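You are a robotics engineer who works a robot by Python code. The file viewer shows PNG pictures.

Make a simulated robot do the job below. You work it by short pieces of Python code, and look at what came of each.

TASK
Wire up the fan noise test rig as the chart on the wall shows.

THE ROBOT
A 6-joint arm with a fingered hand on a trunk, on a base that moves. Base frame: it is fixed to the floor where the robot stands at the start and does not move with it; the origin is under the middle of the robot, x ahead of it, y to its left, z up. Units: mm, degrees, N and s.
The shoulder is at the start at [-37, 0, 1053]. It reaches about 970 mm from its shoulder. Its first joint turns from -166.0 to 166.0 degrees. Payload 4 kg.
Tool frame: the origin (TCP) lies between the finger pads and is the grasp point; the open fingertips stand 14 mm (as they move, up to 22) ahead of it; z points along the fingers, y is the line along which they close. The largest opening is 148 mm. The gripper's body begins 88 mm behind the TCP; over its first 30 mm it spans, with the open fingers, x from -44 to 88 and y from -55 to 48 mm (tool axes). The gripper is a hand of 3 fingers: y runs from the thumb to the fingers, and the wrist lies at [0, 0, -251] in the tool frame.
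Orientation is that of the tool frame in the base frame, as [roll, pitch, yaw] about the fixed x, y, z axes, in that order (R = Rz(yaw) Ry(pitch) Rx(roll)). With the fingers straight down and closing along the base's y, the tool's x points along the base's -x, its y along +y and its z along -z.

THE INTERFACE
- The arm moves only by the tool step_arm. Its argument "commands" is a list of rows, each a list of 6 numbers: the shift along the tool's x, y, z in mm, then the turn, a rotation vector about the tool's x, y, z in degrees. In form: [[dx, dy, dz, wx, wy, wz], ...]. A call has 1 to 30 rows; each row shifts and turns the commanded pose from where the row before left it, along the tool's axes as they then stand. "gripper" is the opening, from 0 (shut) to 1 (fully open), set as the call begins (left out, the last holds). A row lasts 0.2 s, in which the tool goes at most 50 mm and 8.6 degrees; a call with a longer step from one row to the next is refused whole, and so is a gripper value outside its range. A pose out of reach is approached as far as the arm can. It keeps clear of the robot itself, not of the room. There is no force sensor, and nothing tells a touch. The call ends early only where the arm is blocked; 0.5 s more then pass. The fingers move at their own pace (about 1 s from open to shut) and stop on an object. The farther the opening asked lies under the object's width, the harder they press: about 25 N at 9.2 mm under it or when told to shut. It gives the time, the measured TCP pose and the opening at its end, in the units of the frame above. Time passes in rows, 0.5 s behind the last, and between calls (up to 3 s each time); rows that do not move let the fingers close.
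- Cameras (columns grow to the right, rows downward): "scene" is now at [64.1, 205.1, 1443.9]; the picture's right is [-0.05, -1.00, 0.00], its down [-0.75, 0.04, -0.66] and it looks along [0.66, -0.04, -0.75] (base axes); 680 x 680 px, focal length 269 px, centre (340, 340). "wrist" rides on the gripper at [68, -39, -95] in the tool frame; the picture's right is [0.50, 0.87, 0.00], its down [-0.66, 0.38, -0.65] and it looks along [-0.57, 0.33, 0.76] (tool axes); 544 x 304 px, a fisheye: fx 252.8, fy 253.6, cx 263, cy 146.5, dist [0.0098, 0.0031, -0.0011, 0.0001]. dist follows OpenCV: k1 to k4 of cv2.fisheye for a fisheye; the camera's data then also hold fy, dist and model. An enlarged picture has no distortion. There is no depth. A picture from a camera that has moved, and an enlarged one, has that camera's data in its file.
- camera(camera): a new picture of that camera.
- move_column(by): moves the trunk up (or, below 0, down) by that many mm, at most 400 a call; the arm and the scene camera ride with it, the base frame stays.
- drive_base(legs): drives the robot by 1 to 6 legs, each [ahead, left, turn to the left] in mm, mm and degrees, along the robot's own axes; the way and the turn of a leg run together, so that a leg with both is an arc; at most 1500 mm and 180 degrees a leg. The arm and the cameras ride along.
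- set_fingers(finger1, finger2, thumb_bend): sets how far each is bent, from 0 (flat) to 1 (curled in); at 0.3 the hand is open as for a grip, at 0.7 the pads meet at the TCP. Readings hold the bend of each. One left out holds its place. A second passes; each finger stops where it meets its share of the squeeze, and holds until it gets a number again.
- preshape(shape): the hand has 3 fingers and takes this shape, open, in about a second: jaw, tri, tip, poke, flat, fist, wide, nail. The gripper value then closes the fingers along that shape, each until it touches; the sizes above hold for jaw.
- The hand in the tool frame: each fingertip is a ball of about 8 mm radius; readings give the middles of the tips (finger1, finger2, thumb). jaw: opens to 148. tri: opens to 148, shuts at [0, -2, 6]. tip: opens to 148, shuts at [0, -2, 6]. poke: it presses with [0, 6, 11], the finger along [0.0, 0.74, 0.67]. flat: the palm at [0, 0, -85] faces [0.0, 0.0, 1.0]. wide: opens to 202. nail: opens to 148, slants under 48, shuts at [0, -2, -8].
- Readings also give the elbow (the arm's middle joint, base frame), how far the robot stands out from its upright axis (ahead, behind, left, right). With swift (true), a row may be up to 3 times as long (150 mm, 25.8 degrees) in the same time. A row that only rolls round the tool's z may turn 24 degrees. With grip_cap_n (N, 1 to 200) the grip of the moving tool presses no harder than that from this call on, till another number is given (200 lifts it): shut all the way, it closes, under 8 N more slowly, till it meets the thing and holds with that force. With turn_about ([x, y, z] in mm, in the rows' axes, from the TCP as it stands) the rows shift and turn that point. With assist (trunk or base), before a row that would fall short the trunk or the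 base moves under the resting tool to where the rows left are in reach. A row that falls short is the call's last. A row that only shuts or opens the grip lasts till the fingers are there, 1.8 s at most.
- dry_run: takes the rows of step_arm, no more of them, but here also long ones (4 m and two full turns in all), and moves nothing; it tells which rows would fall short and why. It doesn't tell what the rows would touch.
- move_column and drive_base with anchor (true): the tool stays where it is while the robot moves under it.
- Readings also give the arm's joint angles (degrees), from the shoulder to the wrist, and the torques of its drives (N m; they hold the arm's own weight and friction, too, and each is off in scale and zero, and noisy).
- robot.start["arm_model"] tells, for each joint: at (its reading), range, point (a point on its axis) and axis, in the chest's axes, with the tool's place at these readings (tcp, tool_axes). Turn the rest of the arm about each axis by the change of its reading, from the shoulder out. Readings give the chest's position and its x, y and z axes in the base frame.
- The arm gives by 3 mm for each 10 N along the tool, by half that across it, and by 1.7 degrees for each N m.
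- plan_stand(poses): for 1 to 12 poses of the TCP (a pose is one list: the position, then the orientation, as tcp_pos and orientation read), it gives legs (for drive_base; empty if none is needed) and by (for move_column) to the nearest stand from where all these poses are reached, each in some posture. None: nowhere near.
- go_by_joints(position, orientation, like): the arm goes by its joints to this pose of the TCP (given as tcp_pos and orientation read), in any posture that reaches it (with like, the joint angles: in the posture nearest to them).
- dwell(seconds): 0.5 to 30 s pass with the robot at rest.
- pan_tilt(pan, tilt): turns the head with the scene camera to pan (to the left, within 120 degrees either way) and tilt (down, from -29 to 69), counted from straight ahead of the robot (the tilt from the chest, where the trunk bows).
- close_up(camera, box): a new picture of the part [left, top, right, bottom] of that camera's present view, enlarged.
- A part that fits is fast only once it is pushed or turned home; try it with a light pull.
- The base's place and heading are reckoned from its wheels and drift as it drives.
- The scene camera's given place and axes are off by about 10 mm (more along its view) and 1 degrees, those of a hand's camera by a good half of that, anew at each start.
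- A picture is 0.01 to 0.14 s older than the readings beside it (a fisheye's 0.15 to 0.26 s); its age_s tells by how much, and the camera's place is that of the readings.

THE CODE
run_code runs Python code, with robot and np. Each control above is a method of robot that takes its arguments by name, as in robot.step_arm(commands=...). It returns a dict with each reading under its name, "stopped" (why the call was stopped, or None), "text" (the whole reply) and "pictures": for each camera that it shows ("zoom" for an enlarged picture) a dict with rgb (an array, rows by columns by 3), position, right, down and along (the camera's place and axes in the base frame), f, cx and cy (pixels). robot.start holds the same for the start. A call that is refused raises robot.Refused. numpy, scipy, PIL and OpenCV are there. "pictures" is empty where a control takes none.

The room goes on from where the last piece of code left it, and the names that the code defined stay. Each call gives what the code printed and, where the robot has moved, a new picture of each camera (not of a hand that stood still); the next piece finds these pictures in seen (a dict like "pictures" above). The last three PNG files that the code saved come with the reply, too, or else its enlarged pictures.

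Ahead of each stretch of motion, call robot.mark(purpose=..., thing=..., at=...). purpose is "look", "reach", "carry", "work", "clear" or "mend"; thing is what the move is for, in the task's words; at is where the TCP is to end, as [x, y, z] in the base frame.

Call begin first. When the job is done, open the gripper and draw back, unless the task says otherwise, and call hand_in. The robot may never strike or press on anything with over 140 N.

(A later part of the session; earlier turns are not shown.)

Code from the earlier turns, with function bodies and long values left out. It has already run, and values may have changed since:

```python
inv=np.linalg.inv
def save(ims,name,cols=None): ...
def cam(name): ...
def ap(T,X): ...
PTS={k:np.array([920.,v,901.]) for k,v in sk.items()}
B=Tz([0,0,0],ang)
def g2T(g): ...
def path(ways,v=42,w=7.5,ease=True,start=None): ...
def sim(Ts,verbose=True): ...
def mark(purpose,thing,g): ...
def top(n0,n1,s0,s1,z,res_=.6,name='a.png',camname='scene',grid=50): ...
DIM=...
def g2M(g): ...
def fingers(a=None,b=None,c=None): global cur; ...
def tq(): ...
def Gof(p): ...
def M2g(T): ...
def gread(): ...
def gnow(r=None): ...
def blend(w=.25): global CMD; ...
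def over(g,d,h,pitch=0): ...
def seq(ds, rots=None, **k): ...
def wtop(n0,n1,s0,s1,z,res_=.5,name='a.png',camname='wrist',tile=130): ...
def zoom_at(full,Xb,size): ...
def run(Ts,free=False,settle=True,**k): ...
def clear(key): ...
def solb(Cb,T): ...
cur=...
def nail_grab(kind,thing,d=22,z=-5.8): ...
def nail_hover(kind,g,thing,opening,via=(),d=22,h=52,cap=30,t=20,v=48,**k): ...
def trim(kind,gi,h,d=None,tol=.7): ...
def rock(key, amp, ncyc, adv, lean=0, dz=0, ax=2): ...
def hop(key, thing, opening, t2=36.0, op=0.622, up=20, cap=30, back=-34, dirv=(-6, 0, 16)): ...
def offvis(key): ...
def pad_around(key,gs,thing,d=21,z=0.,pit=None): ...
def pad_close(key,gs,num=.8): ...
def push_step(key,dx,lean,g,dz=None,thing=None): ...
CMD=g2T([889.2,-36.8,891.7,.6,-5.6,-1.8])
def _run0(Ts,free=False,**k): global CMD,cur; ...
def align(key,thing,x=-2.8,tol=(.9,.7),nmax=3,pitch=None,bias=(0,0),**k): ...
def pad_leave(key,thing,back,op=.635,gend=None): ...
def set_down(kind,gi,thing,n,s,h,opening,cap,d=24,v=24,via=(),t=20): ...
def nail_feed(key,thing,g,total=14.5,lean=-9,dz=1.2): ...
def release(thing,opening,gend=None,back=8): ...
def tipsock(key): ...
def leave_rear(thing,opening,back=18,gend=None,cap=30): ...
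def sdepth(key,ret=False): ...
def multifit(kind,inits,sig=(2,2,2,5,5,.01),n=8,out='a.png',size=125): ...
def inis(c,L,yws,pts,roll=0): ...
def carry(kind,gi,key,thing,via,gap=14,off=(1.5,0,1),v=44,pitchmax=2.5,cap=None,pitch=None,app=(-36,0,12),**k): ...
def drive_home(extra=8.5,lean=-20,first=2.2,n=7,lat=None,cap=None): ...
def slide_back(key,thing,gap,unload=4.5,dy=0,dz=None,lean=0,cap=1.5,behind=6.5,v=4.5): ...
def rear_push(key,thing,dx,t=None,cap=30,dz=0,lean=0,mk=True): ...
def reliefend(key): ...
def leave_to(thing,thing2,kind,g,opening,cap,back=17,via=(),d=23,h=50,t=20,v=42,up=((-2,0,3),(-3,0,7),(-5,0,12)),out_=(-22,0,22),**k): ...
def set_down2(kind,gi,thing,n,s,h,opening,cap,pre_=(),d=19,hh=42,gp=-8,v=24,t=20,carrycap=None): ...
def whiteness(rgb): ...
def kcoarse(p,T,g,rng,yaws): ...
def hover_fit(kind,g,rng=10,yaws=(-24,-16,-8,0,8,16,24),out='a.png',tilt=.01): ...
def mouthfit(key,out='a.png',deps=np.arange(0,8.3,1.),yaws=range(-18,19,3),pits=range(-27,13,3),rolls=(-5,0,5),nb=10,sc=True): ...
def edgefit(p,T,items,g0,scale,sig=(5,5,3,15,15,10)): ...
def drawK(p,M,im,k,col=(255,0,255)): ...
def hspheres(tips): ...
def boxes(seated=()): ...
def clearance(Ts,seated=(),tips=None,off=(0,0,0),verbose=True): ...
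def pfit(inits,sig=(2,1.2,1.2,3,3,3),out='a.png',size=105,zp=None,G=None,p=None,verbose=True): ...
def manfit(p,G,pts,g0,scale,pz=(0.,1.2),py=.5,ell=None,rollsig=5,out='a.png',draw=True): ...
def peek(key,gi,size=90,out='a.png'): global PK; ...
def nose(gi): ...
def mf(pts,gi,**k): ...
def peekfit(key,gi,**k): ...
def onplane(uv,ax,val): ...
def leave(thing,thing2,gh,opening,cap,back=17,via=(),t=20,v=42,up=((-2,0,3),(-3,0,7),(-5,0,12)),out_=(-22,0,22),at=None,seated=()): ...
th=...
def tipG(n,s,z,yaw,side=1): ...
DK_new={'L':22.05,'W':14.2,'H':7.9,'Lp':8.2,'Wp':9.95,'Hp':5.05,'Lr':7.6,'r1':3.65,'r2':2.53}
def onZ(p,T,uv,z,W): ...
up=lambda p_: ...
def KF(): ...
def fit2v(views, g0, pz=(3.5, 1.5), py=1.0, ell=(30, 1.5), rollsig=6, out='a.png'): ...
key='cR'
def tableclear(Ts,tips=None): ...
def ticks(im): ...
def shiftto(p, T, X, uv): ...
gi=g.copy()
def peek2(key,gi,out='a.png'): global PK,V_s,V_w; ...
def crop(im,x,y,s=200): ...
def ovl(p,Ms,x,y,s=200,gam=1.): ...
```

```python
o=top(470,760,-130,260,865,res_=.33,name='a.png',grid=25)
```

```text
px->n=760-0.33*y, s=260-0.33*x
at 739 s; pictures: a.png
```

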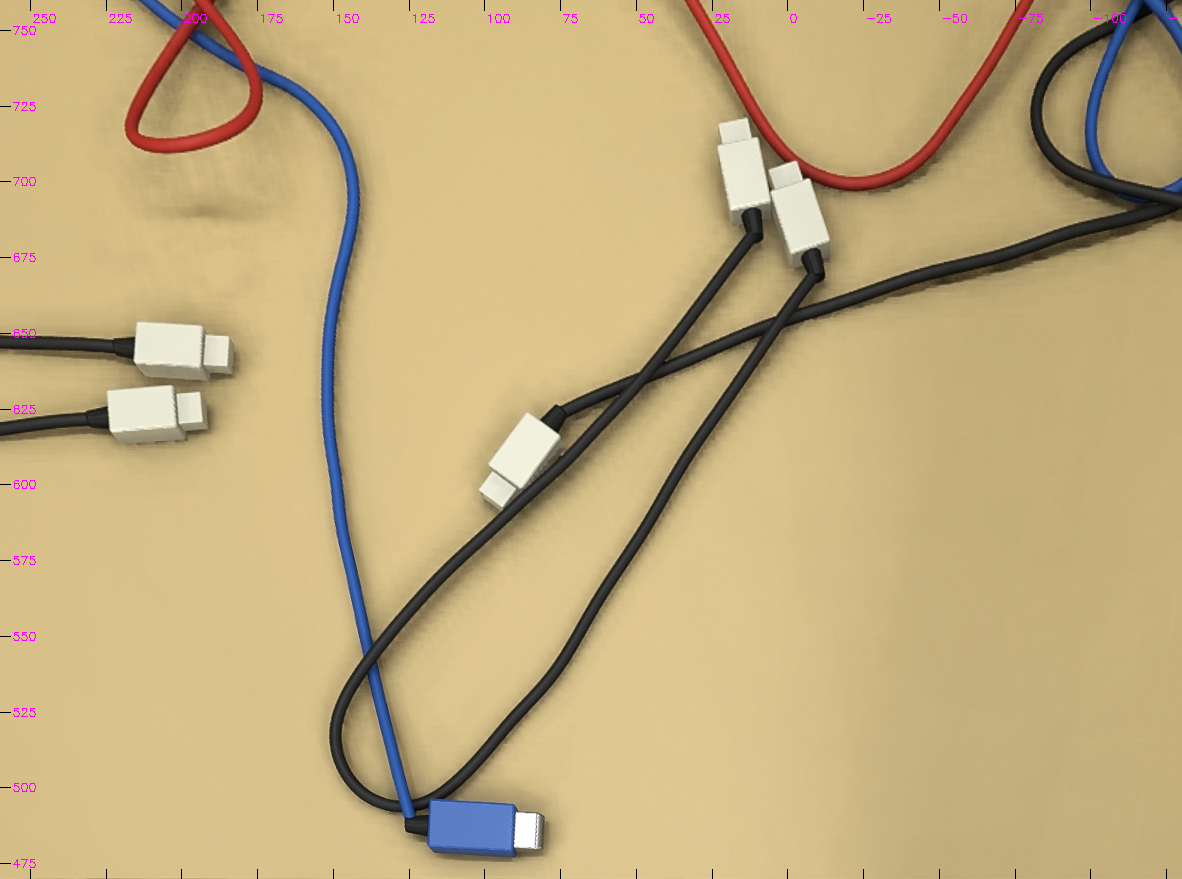

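```python
DIM['K']=dict(DK_new)
g0=gnow();ez=g2M(g0)[:3,2];print(ez)
th2='white plug of the third black lead (controller top)'
gk=np.array([712,16.2,865.25,9,0,0]);gp=tipG(699,13.5,878,26,-1);gh=gp+[-4,0,29,0,0,0]
mark('clear',th,np.r_[g0[:3]+[-13,0,0]+ez*24,g0[3:]])
seq([[-6.5,0,0]]*2+[list(ez*a+[-1,0,0]) for a in(4,8,12)],settle=False,grip_cap_n=1.5)
g2=gnow();Ts=path([np.r_[g2[:3]+[-35,-5,30],-3,-14,48],[775,-190,965,8,-3,14],gh+[8,-35,18,-5,0,0],gh],v=42,w=8);ok,Q=sim(Ts);clearance(Ts,['cF','cU','cR','cH']);tableclear(Ts)
if ok:
    mark('reach',th2,gp);run(Ts,gripper=.135,grip_cap_n=10,free=True,settle=False);fingers(None,1.0,None);blend(.3);gk=hover_fit('K',gk,rng=5,yaws=(-8,8))
    save([sdepth('cR'),sdepth('cF')],'b.png')
```

```text
[-0.25 -0.86  0.44]
t 740.2 G [ 882.4 -298.8  911.4   -5.6  -20.1   62.2] read-cmd [ 0.5  0.6  0.9  0.  -0.1 -0.2] q [ 28  37  87  87  77 -73] tips [[8.3, 2.2, -12.0], [-7.3, -1.1, -14.1], [0.2, 26.7, -36.9]] [0.76, 0.77, 1.0]
sim ok True n 14 end [-32.   4. 116. -15.  30.  16.   0.] min [-32.  -1.  87. -15.  30. -73.   0.] max [ 29.  37. 116.  87.  77.  16.   0.] min|J6| 30.0 maxstep [ 7.  6.  3. 12.  6. 11.]
{'ctrl': (23.0, 0, 14), 'cR': (18.0, 0, 0), 'cRr': (15.2, 0, 0)}
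table clearance 20.7 0 19
t 743.6 G [684.8  25.7 907.3  26.    0.    0.1] read-cmd [-0.5  0.7  1.  -0.   0.2  0.1] q [-32   4 116 -15  31  16] tips [[15.0, 8.7, -8.4], [-15.6, 9.2, -8.2], [-0.1, -17.8, -8.4]] [0.7, 0.7, 0.58]
t 744.8 G [684.8  25.7 907.3  26.    0.    0.1] read-cmd [-0.4  0.6  1.  -0.   0.2  0.1] q [-32   4 116 -15  30  16] tips [[15.0, 8.7, -8.4], [-15.6, 9.2, -8.2], [0.7, 5.1, -18.4]] [0.7, 0.7, 0.89]
tips in G [[3.1, 15.0, -0.6], [3.6, -15.6, -0.6], [-3.7, 0.7, 7.6]]
K [709.2  16.7 865.4  11.8   0.    0. ] score 5.4 table by vision 861.4
cR [ 2.  -1.5  0.  -3.  -5.   0. ] 2.0
cF [-3.04  1.26 -0.   -5.58  1.16  1.38] 3.9
at 745 s; pictures: scene, wrist, a.png, b.png
```

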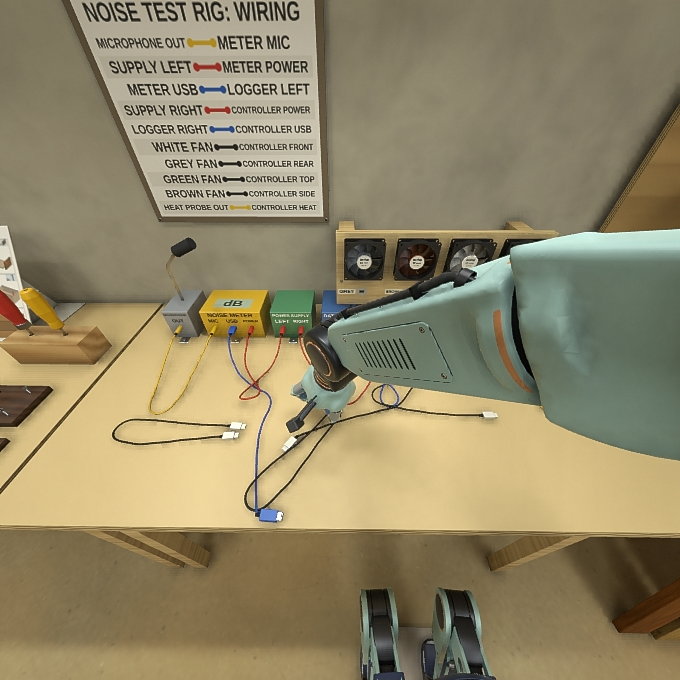

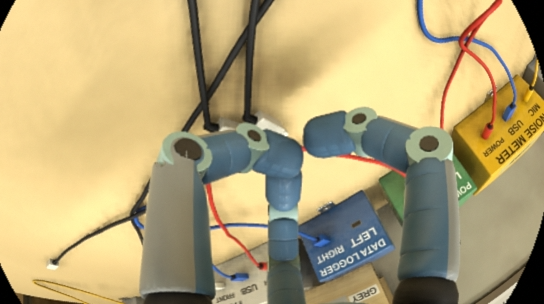

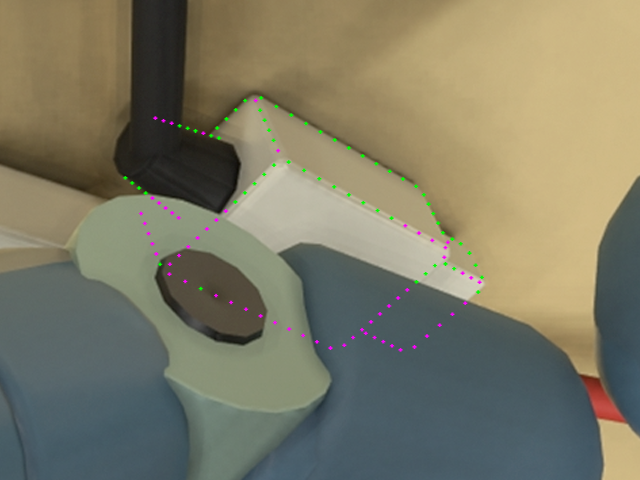

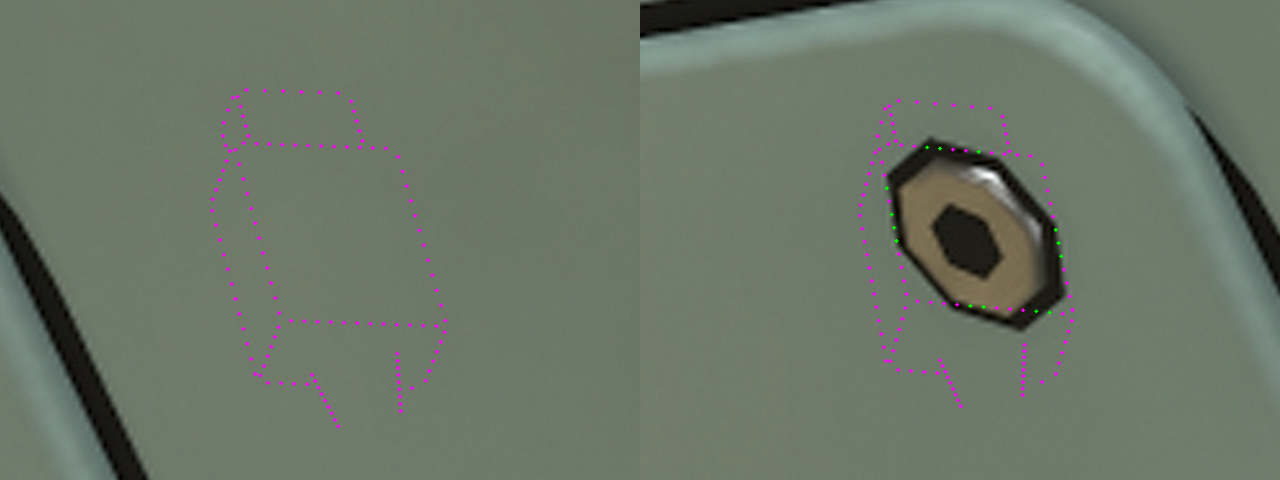

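```python
pc=ap(g2M(gk),[-12,0,0]);o=g2M([0,0,0,26,0,0])[:3,:3]@[3.6,-15.6,0];gp=np.array([pc[0]-o[0],pc[1]-o[1],875.2,26,0,0]);ge=gp+[11,39,0,-3,0,0]
Ts=path([gp+[0,0,7,0,0,0],gp],v=12);mark('work',th2,ge);run(Ts,grip_cap_n=30,settle=False);tq()
gk2=gk+[11,39,0,-3,0,0];gh=over(gk2,29,24)
Ts=path([ge],v=10,ease=True);run(Ts,settle=False);tq()
Ts=path([ge+[0,0,7,0,0,0],gh],v=14);mark('reach',th2,over(gk2,28,5));run(Ts,free=True)
if cur['bend'][2]<.97:fingers(None,1.0,None)
gk2=hover_fit('K',gk2,rng=12);wtop(620,780,-40,130,865,res_=.25,name='b.png')
```

```text
t 746.0 G [687.4  26.7 875.2  26.    0.    0. ] read-cmd [ 1.  -0.4  2.4 -0.1 -0.3 -0.2] q [-31   8 118 -18  25  18] tips [[15.0, 8.7, -8.4], [-13.8, 9.5, -9.6], [0.7, 29.5, -38.7]] [0.7, 0.71, 1.0]
tq [ -1.51 -11.41  -4.1    0.11   0.01   0.12]
t 747.7 G [698.4  65.7 875.2  23.    0.    0. ] read-cmd [ 0.5 -0.6 -2.3 -0.   0.  -0.5] q [-36  12 112 -23  29  29] tips [[15.0, 8.7, -8.4], [-15.2, 9.7, -8.1], [-0.5, 27.7, -40.0]] [0.7, 0.7, 1.0]
tq [ -1.31 -15.49  -5.94   0.02  -0.4    0.01]
t 749.0 G [691.4  51.4 888.9   8.8  -0.1  -0. ] read-cmd [-0.6  0.4 -1.3  0.1 -0.1 -0.1] q [-38  10 112 -30  34  50] tips [[15.0, 8.7, -8.4], [-15.2, 9.7, -8.1], [-0.2, 28.3, -39.0]] [0.7, 0.7, 1.0]
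K [731.9  72.4 867.8  19.6   0.    0. ] score 2.7 table by vision 863.9
px->n=780-0.25*y, s=130-0.25*x
at 749 s; pictures: scene, wrist, a.png, b.png
```

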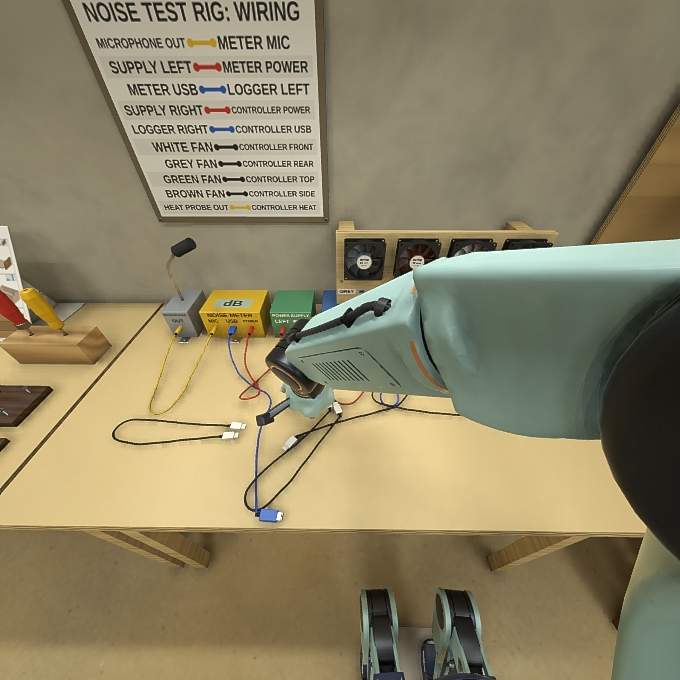

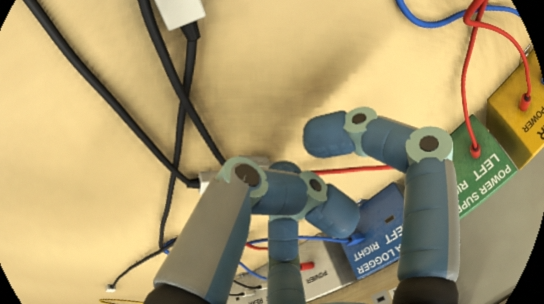

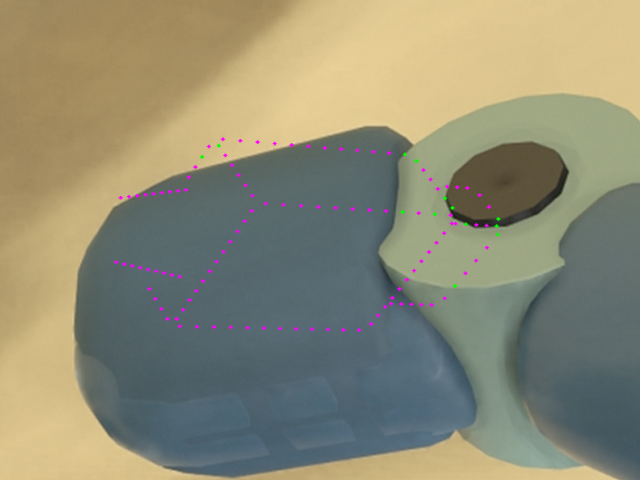

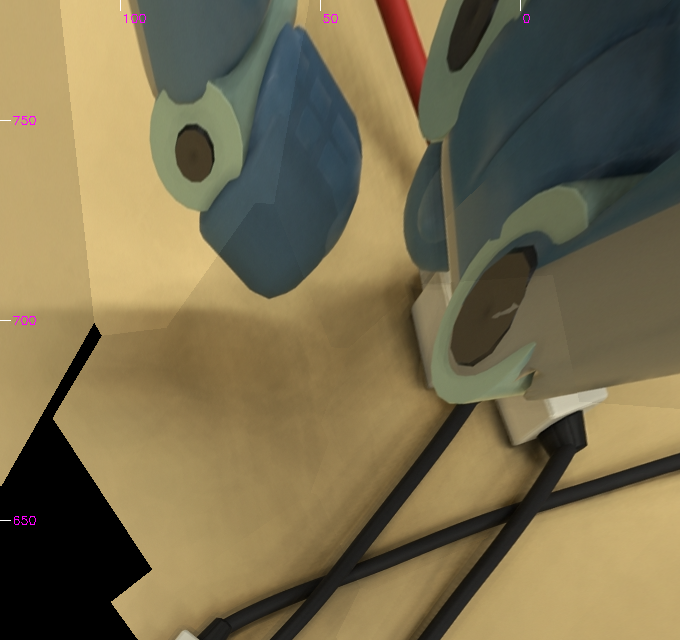

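```python
th=th2;gk=np.array([696,-2,865.25,17,0,0]);gh=over(gk,31,29);gh[3]=8
Ts=path([gh],v=30,w=8);print(sim(Ts)[0]);mark('reach',th,over(gk,28.5,5));run(Ts,free=True,grip_cap_n=10)
gk=hover_fit('K',gk,rng=6,yaws=(-8,8));wtop(630,730,-60,50,865,res_=.15,name='b.png')
```

```text
sim ok True n 4 end [-32.   2. 122. -28.  30.  45.   0.] min [-38.   2. 112. -30.  30.  45.   0.] max [-32.  10. 122. -28.  34.  50.   0.] min|J6| 30.0 maxstep [2. 3. 3. 1. 1. 2.]
True
t 750.7 G [666.2 -10.7 893.6   8.   -0.    0. ] read-cmd [-0.6  1.1 -1.8  0.  -0.1 -0. ] q [-32   2 122 -29  30  46] tips [[15.0, 8.7, -8.4], [-15.2, 9.7, -8.1], [-0.6, 26.2, -42.9]] [0.7, 0.7, 1.0]
K [694.7  -0.4 866.7  21.2   0.    0. ] score 5.3 table by vision 862.7
px->n=730-0.15*y, s=50-0.15*x
at 751 s; pictures: scene, wrist, a.png, b.png
```

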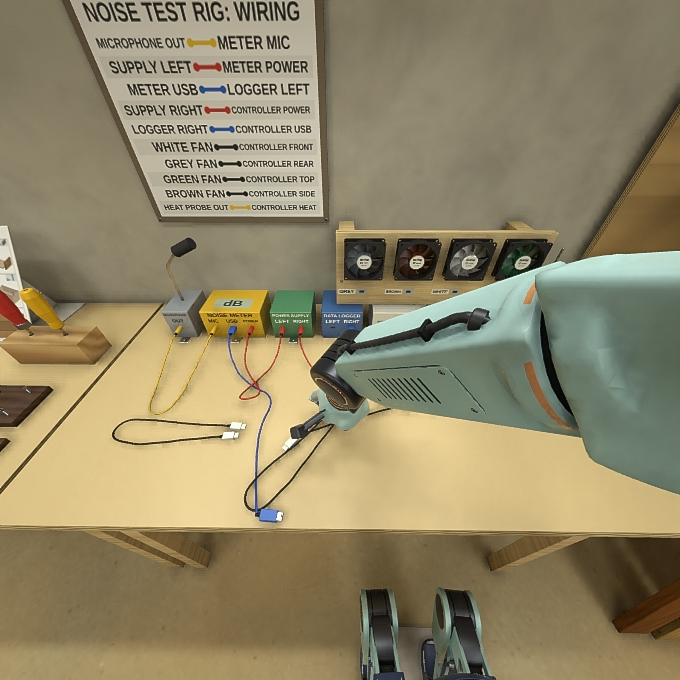

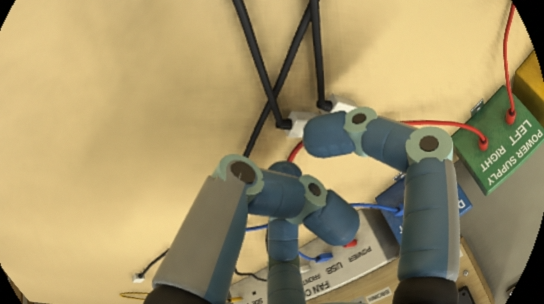

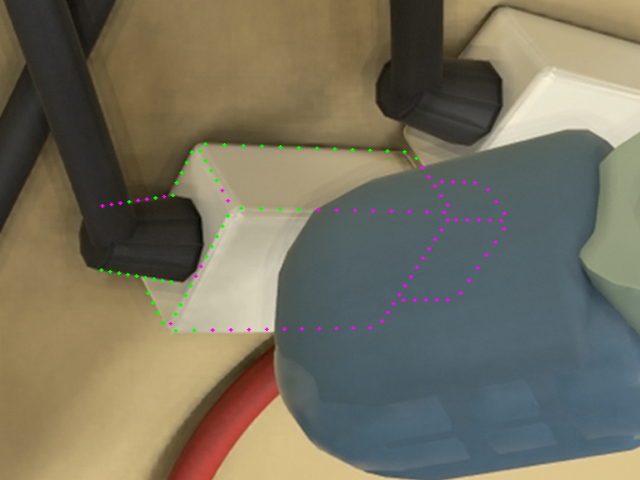

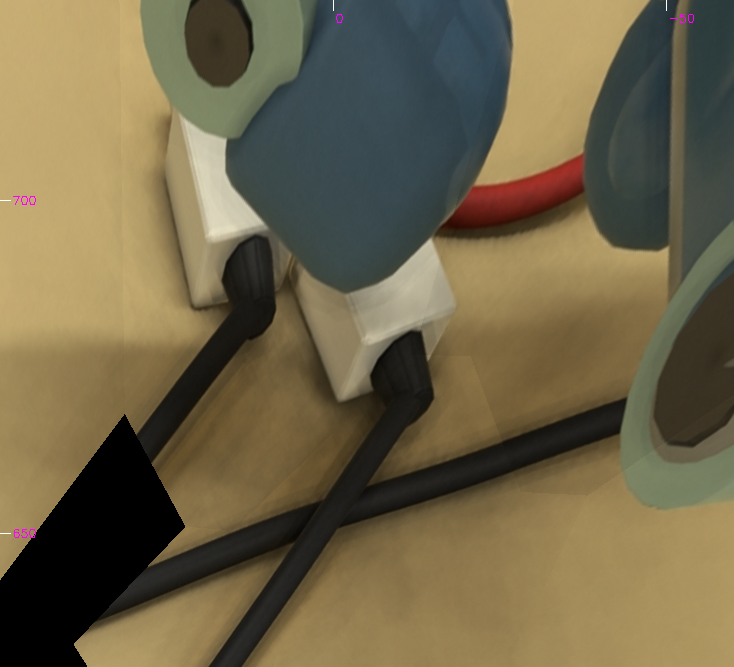

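```python
gk=np.array([695.4,-1.2,865.25,21,0,0]);gd=np.array([668.1,-10.2,871.0,11,0,0])
Ts=path([gd+[-.5,0,10,0,0,0],gd],v=10,w=7);print(sim(Ts)[0]);run(Ts);tq()
g0=M2g(inv(g2M(gread()))@g2M(gk));g0[4:]=0;print(g0)
g1=multifit('K',[g0+[0,0,0,y,0,0] for y in(-3,0,3)]+[g0+[1,1,0,0,0,0],g0+[-1,-1,0,0,0,0]],sig=(1.5,1.5,.7,2,.01,.01),n=5,size=100);print(ap(g2M(g1),[-29.65,0,0]))
```

```text
sim ok True n 4 end [-31.   4. 123. -29.  26.  43.   0.] min [-32.   2. 122. -29.  26.  42.   0.] max [-31.   4. 123. -28.  30.  45.   0.] min|J6| 26.0 maxstep [1. 1. 0. 1. 2. 2.]
True
t 752.4 G [668.1 -10.2 871.   11.    0.   -0. ] read-cmd [-0.6 -0.5  2.3  0.1 -0.4  0. ] q [-31   4 123 -30  26  43] tips [[14.0, 10.1, -11.1], [-15.2, 9.7, -8.1], [-0.6, 26.2, -42.9]] [0.71, 0.7, 1.0]
tq [ 0.41 -9.19 -3.32 -0.03  0.63  0.08]
[29.12  3.98 -8.21  9.95  0.    0.  ]
4.11 [26.8  3.3 -8.   8.   0.   0. ] [[-21.7, 13.8, 10.5], [-25.1, -15.2, 7.5]]
4.11 [26.8  3.4 -8.   8.   0.   0. ] [[-21.6, 13.8, 10.5], [-25.1, -15.2, 7.5]]
4.11 [26.7  3.4 -8.   8.1  0.   0. ] [[-21.6, 13.7, 10.4], [-25.0, -15.3, 7.4]]
4.11 [26.8  3.4 -8.   8.   0.   0. ] [[-21.6, 13.7, 10.4], [-25.0, -15.3, 7.5]]
[-2.51 -0.79 -8.04]
at 752 s; pictures: scene, wrist, a.png
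```

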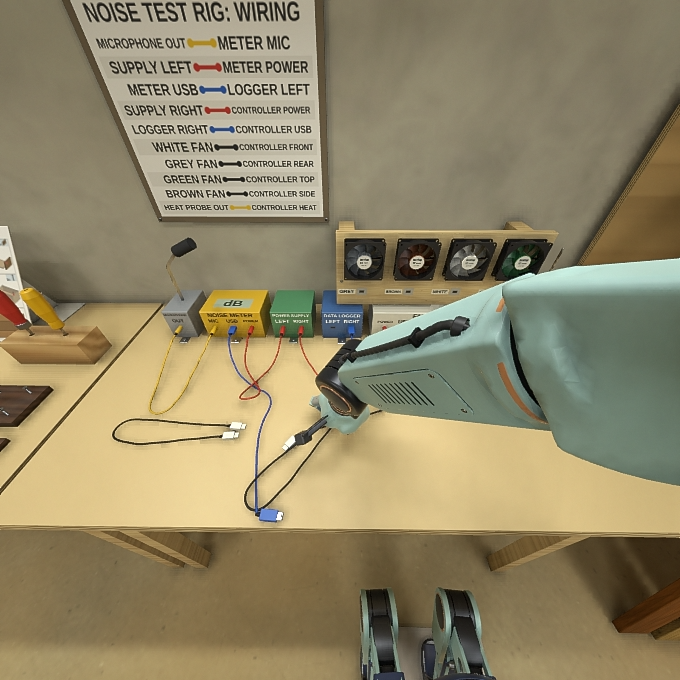

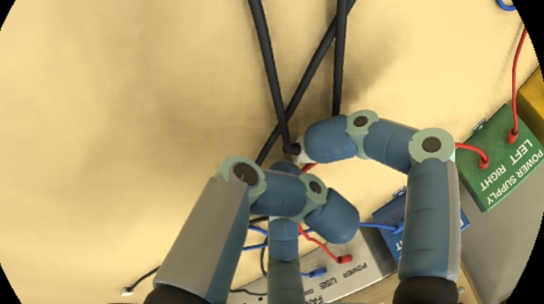

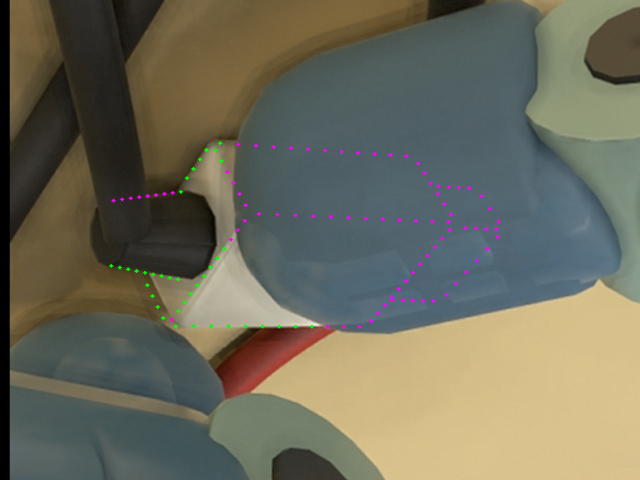

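```python
g0=gnow();gs=np.array([594,41,869.8,-27,0,0]);ge=np.array([565,-41,869.8,-12,0,0])
Ts=path([g0+[-2,0,13,0,0,0],gs+[14,-9,16,6,0,0],gs+[0,0,6,0,0,0],gs],v=26,w=8);ok=sim(Ts)[0];T2=path([ge],start=gs,v=14);ok&=sim(T2)[0]
if ok:
    mark('mend',th,ge);run(Ts,settle=True);tq();print(gread())
    full=cam('wrist');save(zoom_at(full,ap(Gof(full),[0,0,-6]),150),'a.png')
```

```text
sim ok True n 7 end [-50.   9. 121. -42.  46. 106.   0.] min [-50.   3. 120. -42.  26.  42.   0.] max [-31.   9. 123. -28.  47. 106.   0.] min|J6| 26.0 maxstep [ 4.  2.  1.  6.  4. 15.]
sim ok True n 8 end [-42.  -5. 138. -46.  34.  91.   0.] min [-50.  -5. 121. -46.  34.  91.   0.] max [-42.   9. 138. -42.  46. 106.   0.] min|J6| 34.0 maxstep [1. 2. 3. 1. 2. 3.]
t 754.7 G [594.   41.  869.8 -27.    0.    0. ] read-cmd [-0.3 -0.7  0.2  0.1 -0.3  0. ] q [-50   9 121 -42  46 107] tips [[15.3, 8.9, -8.4], [-15.2, 9.7, -8.1], [-0.6, 26.2, -42.9]] [0.71, 0.7, 1.0]
tq [ -1.52 -12.65  -5.54  -0.17   0.02   0.01]
[593.74  40.26 869.95 -26.95  -0.3   -0.  ]
at 755 s; pictures: scene, wrist, a.png
```

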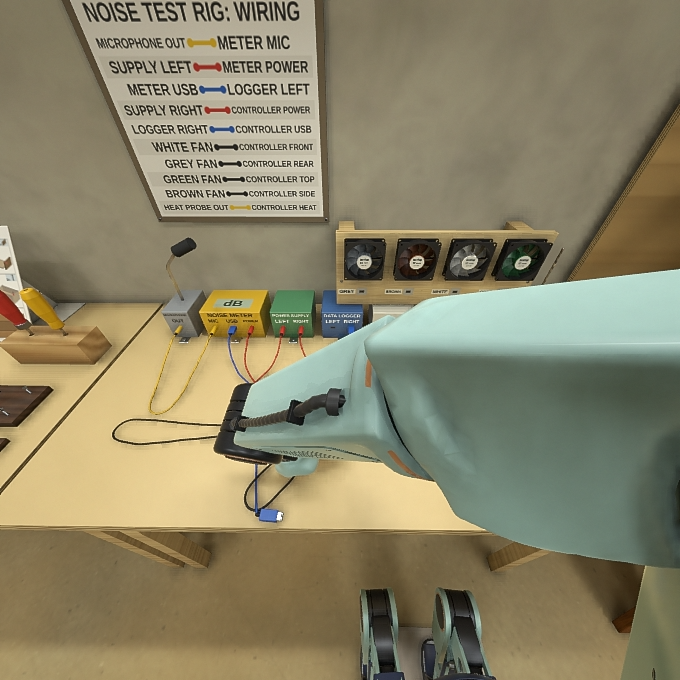

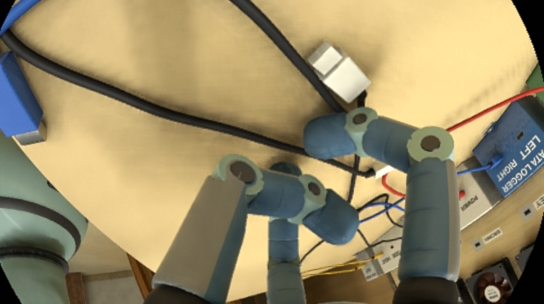

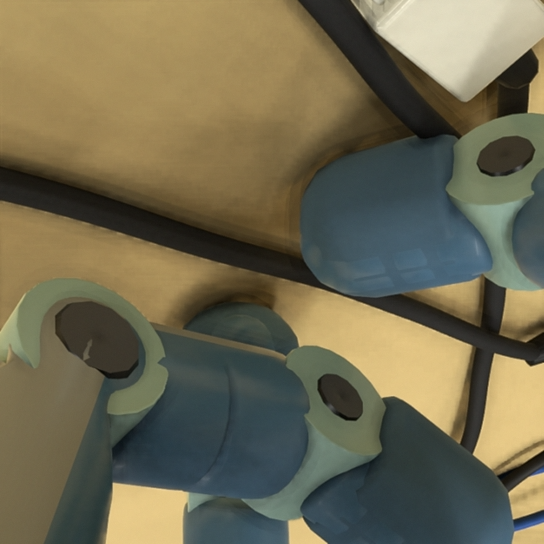

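```python
run(path([ge],v=14));tq()
wtop(520,720,-110,60,865,res_=.25,name='b.png')
```

```text
t 757.2 G [565.  -41.  869.8 -12.    0.    0. ] read-cmd [-0.8 -0.3 -0.2 -0.  -0.2 -0.3] q [-43  -5 138 -47  34  92] tips [[15.3, 8.9, -8.4], [-15.2, 9.7, -8.1], [-0.5, 27.0, -41.9]] [0.71, 0.7, 1.0]
tq [-0.96 -7.97 -5.71 -0.16  0.06  0.07]
px->n=720-0.25*y, s=60-0.25*x
at 757 s; pictures: scene, wrist, b.png
```

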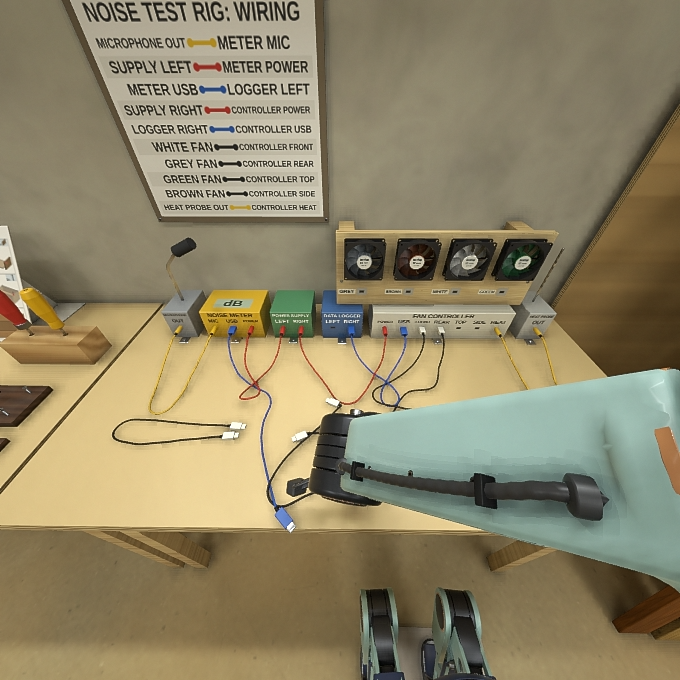

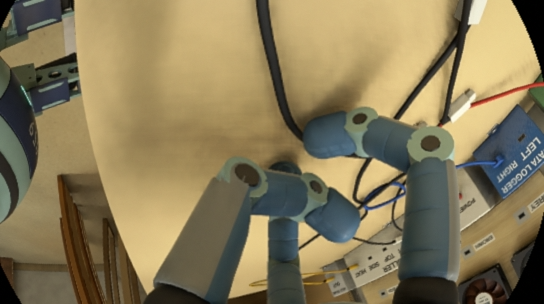

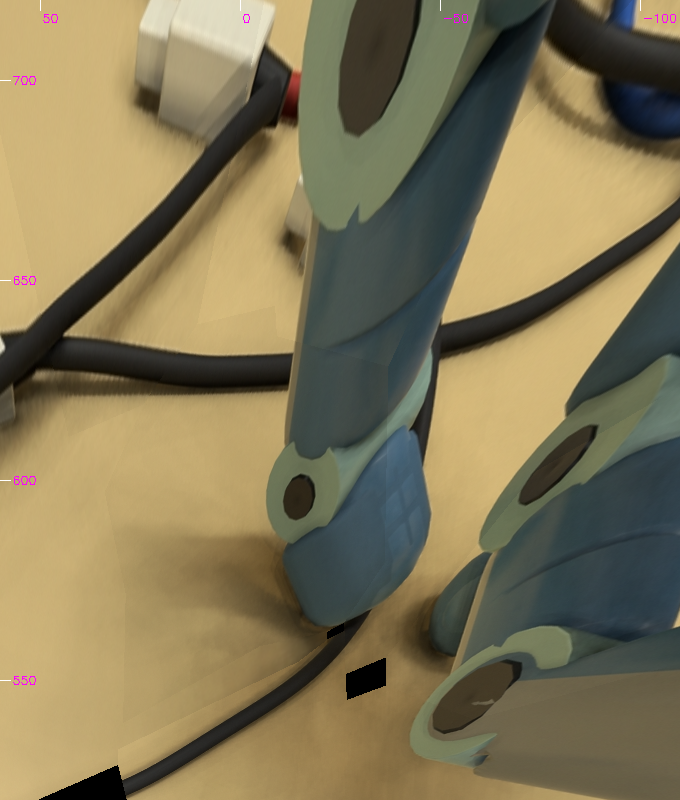

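```python
o=top(440,760,-130,260,865,res_=.4,name='c.png',grid=25)
fs=cam('scene');save(up(zoom_at(fs,ap(B,PTS['cR']+[-12,25,0]),16)),'a.png')
g0=gnow();gh=np.array([612,-42,905,10,0,0]);Ts=path([g0+[2,4,10,0,0,0],gh],v=22);print(sim(Ts)[0]);mark('reach',th,[625,-38,871,15,0,0]);run(Ts,free=True)
wtop(560,720,-110,60,865,res_=.22,name='b.png')
```

```text
px->n=760-0.4*y, s=260-0.4*x
sim ok True n 5 end [-32.  -7. 132. -28.  29.  43.   0.] min [-43.  -8. 132. -46.  29.  43.   0.] max [-32.  -5. 138. -28.  36.  91.   0.] min|J6| 29.0 maxstep [ 3.  2.  2.  5.  3. 14.]
True
t 759.1 G [611.3 -42.6 905.1  10.    0.   -0. ] read-cmd [-2.  -1.8  0.3 -0.   0.1 -0.2] q [-32  -8 133 -28  29  44] tips [[15.3, 8.9, -8.4], [-15.2, 9.7, -8.1], [-0.5, 27.0, -41.9]] [0.71, 0.7, 1.0]
px->n=720-0.22*y, s=60-0.22*x
at 759 s; pictures: scene, wrist, c.png, a.png, b.png
```

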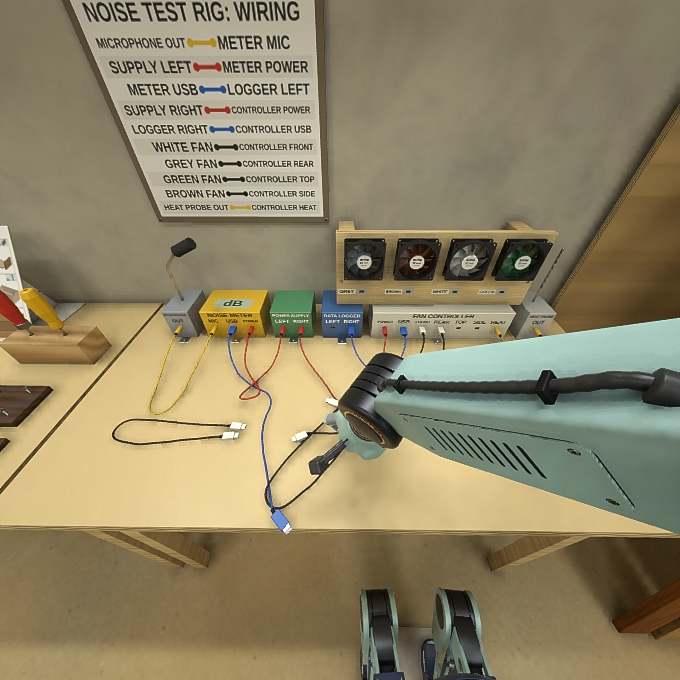

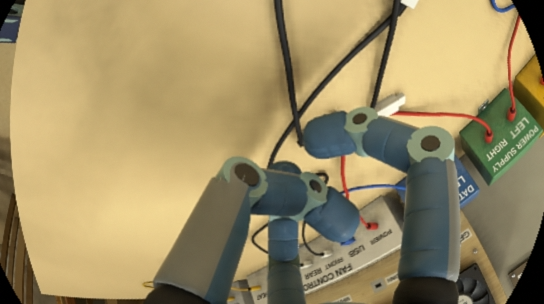

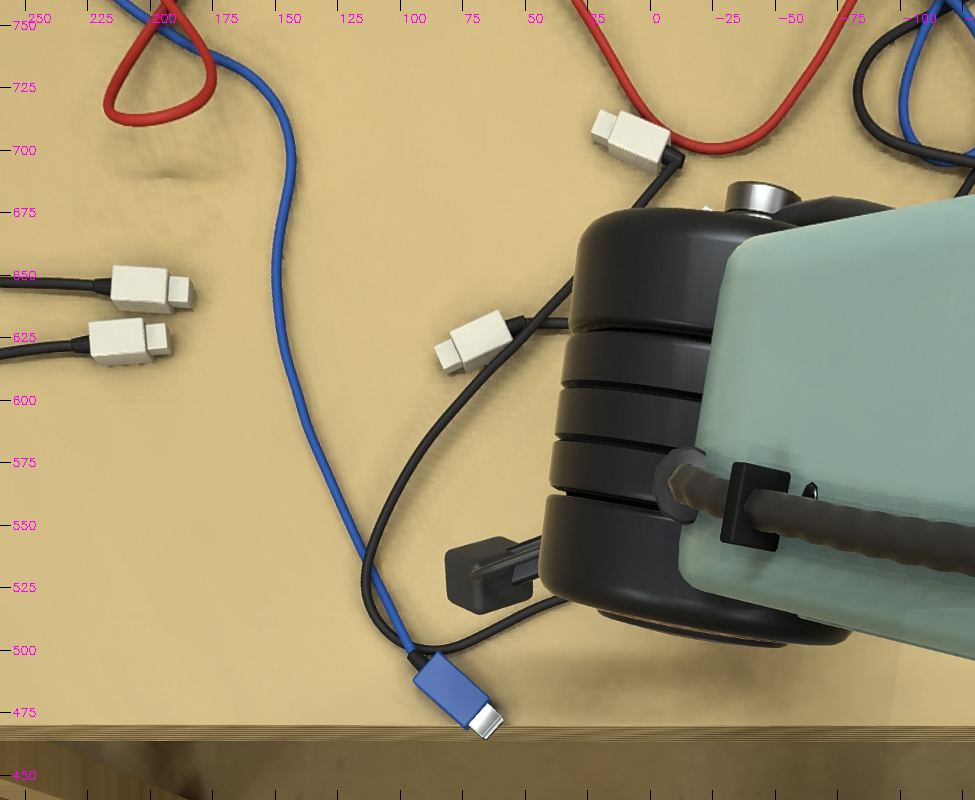

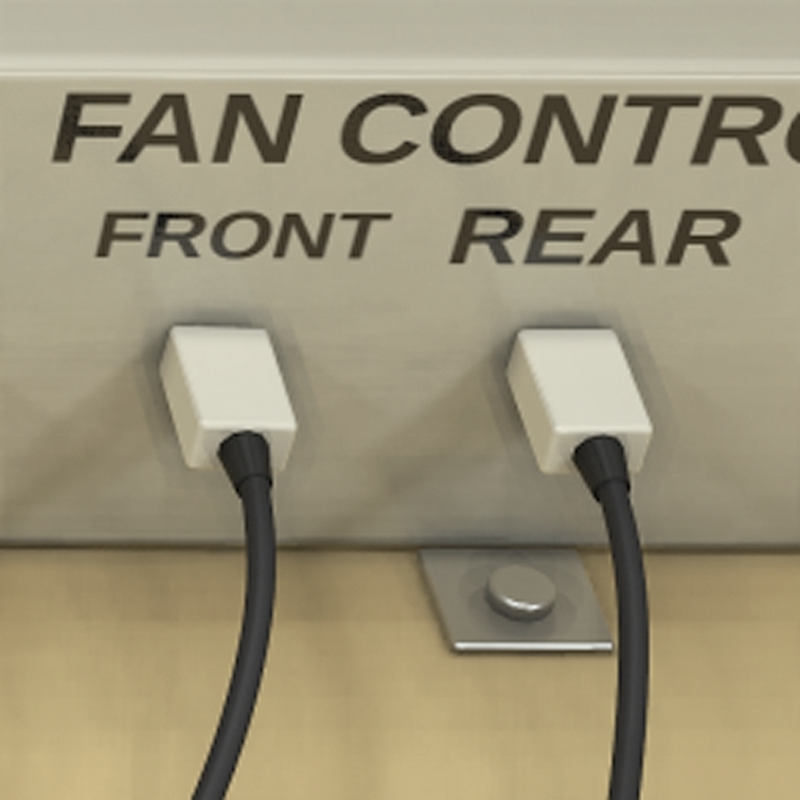

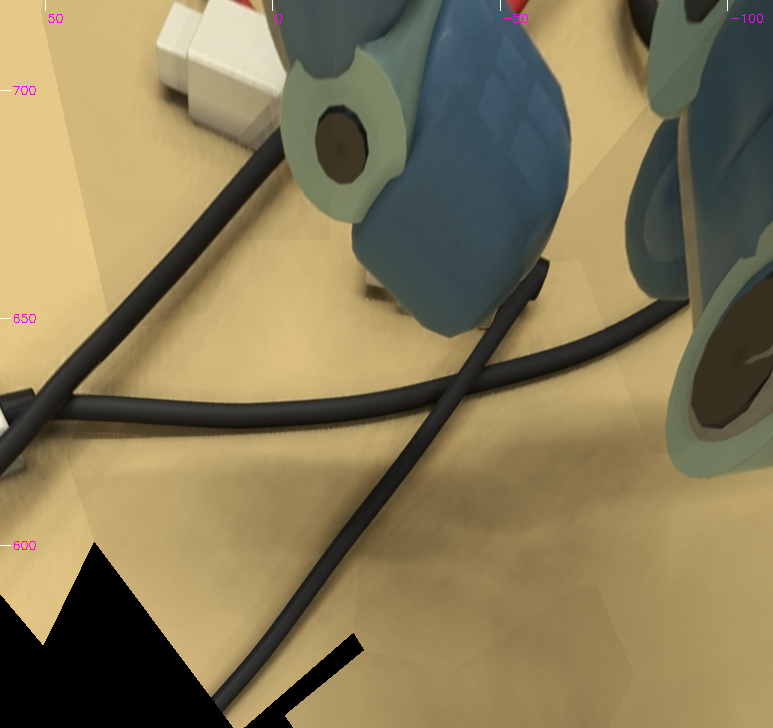

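```python
gk=np.array([660,-28.5,865.25,90,0,0]);gh=np.array([660,-44,900,86,0,0]);Ts=path([gh],v=30,w=8);print(sim(Ts)[0]);mark('mend',th,[660,-32,872,88,0,0]);run(Ts,free=True)
gk=hover_fit('K',gk,rng=7,yaws=(-20,20));wtop(600,720,-110,30,865,res_=.18,name='b.png')
```

```text
sim ok True n 11 end [-13.   4. 115.  24.  46. -90.   0.] min [-33.  -8. 115. -28.  25. -90.   0.] max [-13.   4. 132.  24.  46.  43.   0.] min|J6| 25.0 maxstep [ 3.  2.  3.  9.  4. 18.]
True
t 762.2 G [660.  -44.2 900.1  86.    0.    0. ] read-cmd [ 0.1 -0.5  0.4 -0.   0.1 -0. ] q [-12   4 115  24  46 -90] tips [[15.3, 8.9, -8.4], [-15.2, 9.7, -8.1], [0.0, 26.0, -41.3]] [0.71, 0.7, 1.0]
K [662.  -30.8 865.   79.    0.    0. ] score 6.7 table by vision 861.0
px->n=720-0.18*y, s=30-0.18*x
at 762 s; pictures: scene, wrist, a.png, b.png
```

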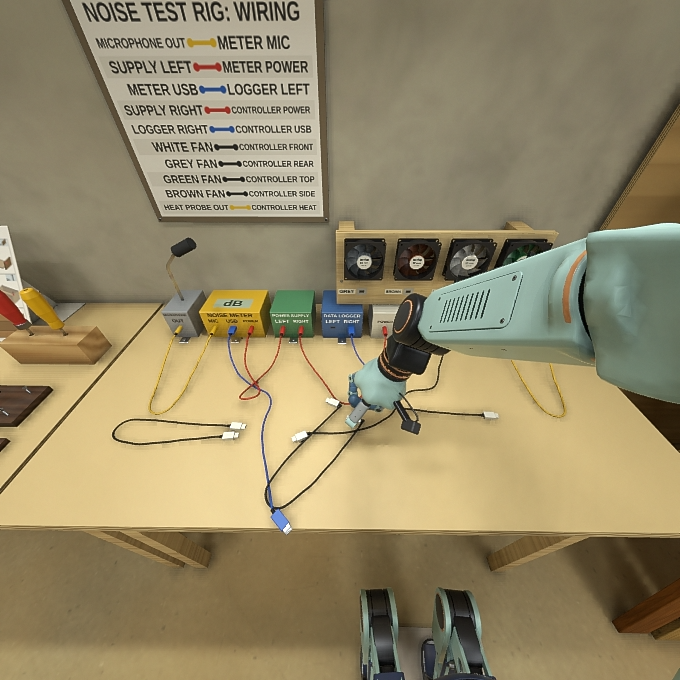

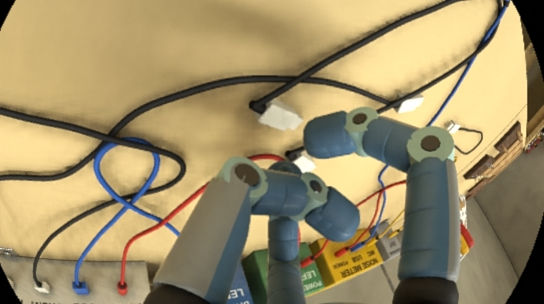

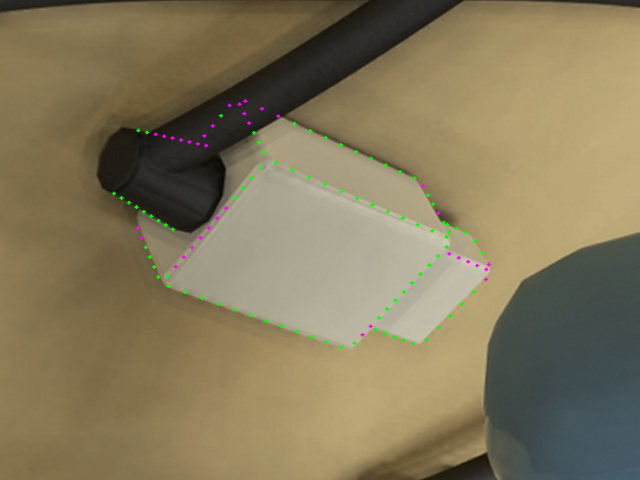

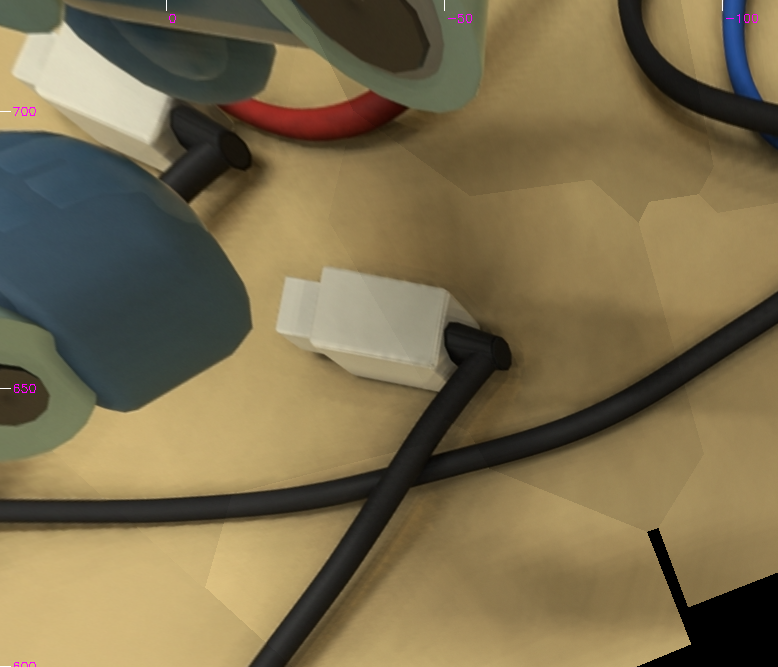

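```python
jn=ap(g2M(gk),[-28,0,0]);R0=28-3.3-1.5
def fk_(h,z=872.2,r=R0):return np.array([jn[0]+r*np.cos(np.radians(h)),jn[1]+r*np.sin(np.radians(h)),z,h,0,0])
W=[fk_(79,884),fk_(79)];Ts=path(W,v=12,w=8);T2=[g2T(fk_(h)) for h in np.linspace(79,-22,14)];print(sim(Ts+T2)[0])
mark('mend',th,fk_(-22));run(Ts);tq()
if abs(gread()[2]-872.2)<2.2:
    run([CMD]+T2[1:]);tq()
    g1=multifit('K',[[1.8+a,b,-6.5,y,0,0] for y in(-6,0,6,12) for a,b in((0,0),(3,0),(-3,0))],sig=(2,1.5,1,3,.01,.01),n=3,size=125);print(M2g(g2M(gread())@g2M(g1)))
    wtop(600,720,-120,10,865,res_=.18,name='b.png')
```

```text
sim ok True n 18 end [-29.   5. 121. -38.  36.  80.   0.] min [-29.   2. 115. -38.  22. -90.   0.] max [-13.   6. 125.  25.  46.  80.   0.] min|J6| 22.0 maxstep [ 1.  1.  1.  9.  3. 17.]
True
t 763.9 G [661.1 -35.5 872.2  79.    0.    0. ] read-cmd [ 0.1 -0.1  1.4  0.2  0.1  0.2] q [-14   6 118  25  38 -85] tips [[15.3, 8.9, -8.4], [-15.2, 9.7, -8.1], [0.2, 27.8, -40.6]] [0.71, 0.7, 1.0]
tq [ -0.69 -13.47  -6.05   0.26   0.     0.06]
t 767.3 G [678.2 -67.  872.2 -22.    0.   -0. ] read-cmd [ 0.2  0.3  0.  -0.1 -0.1 -0.3] q [-29   6 122 -39  36  80] tips [[15.3, 8.9, -8.4], [-15.2, 9.7, -8.1], [-0.5, 26.2, -42.8]] [0.71, 0.7, 1.0]
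tq [ -0.74 -13.06  -5.87  -0.19  -0.06   0.02]
6.76 [ 1.8  3.  -6.1 15.4  0.   0. ] [[4.7, 11.5, 5.6], [-2.6, -18.1, 5.6]]
6.76 [ 1.8  3.  -6.1 15.4  0.   0. ] [[4.7, 11.5, 5.6], [-2.5, -18.2, 5.6]]
6.76 [ 1.7  3.  -6.1 15.3  0.   0. ] [[4.7, 11.5, 5.5], [-2.5, -18.2, 5.5]]
6.76 [ 1.7  3.  -6.  15.3  0.   0. ] [[4.7, 11.4, 5.5], [-2.5, -18.2, 5.5]]
[681.12 -64.63 866.13  -6.78  -0.02  -0.32]
px->n=720-0.18*y, s=10-0.18*x
at 767 s; pictures: scene, wrist, a.png, b.png
```

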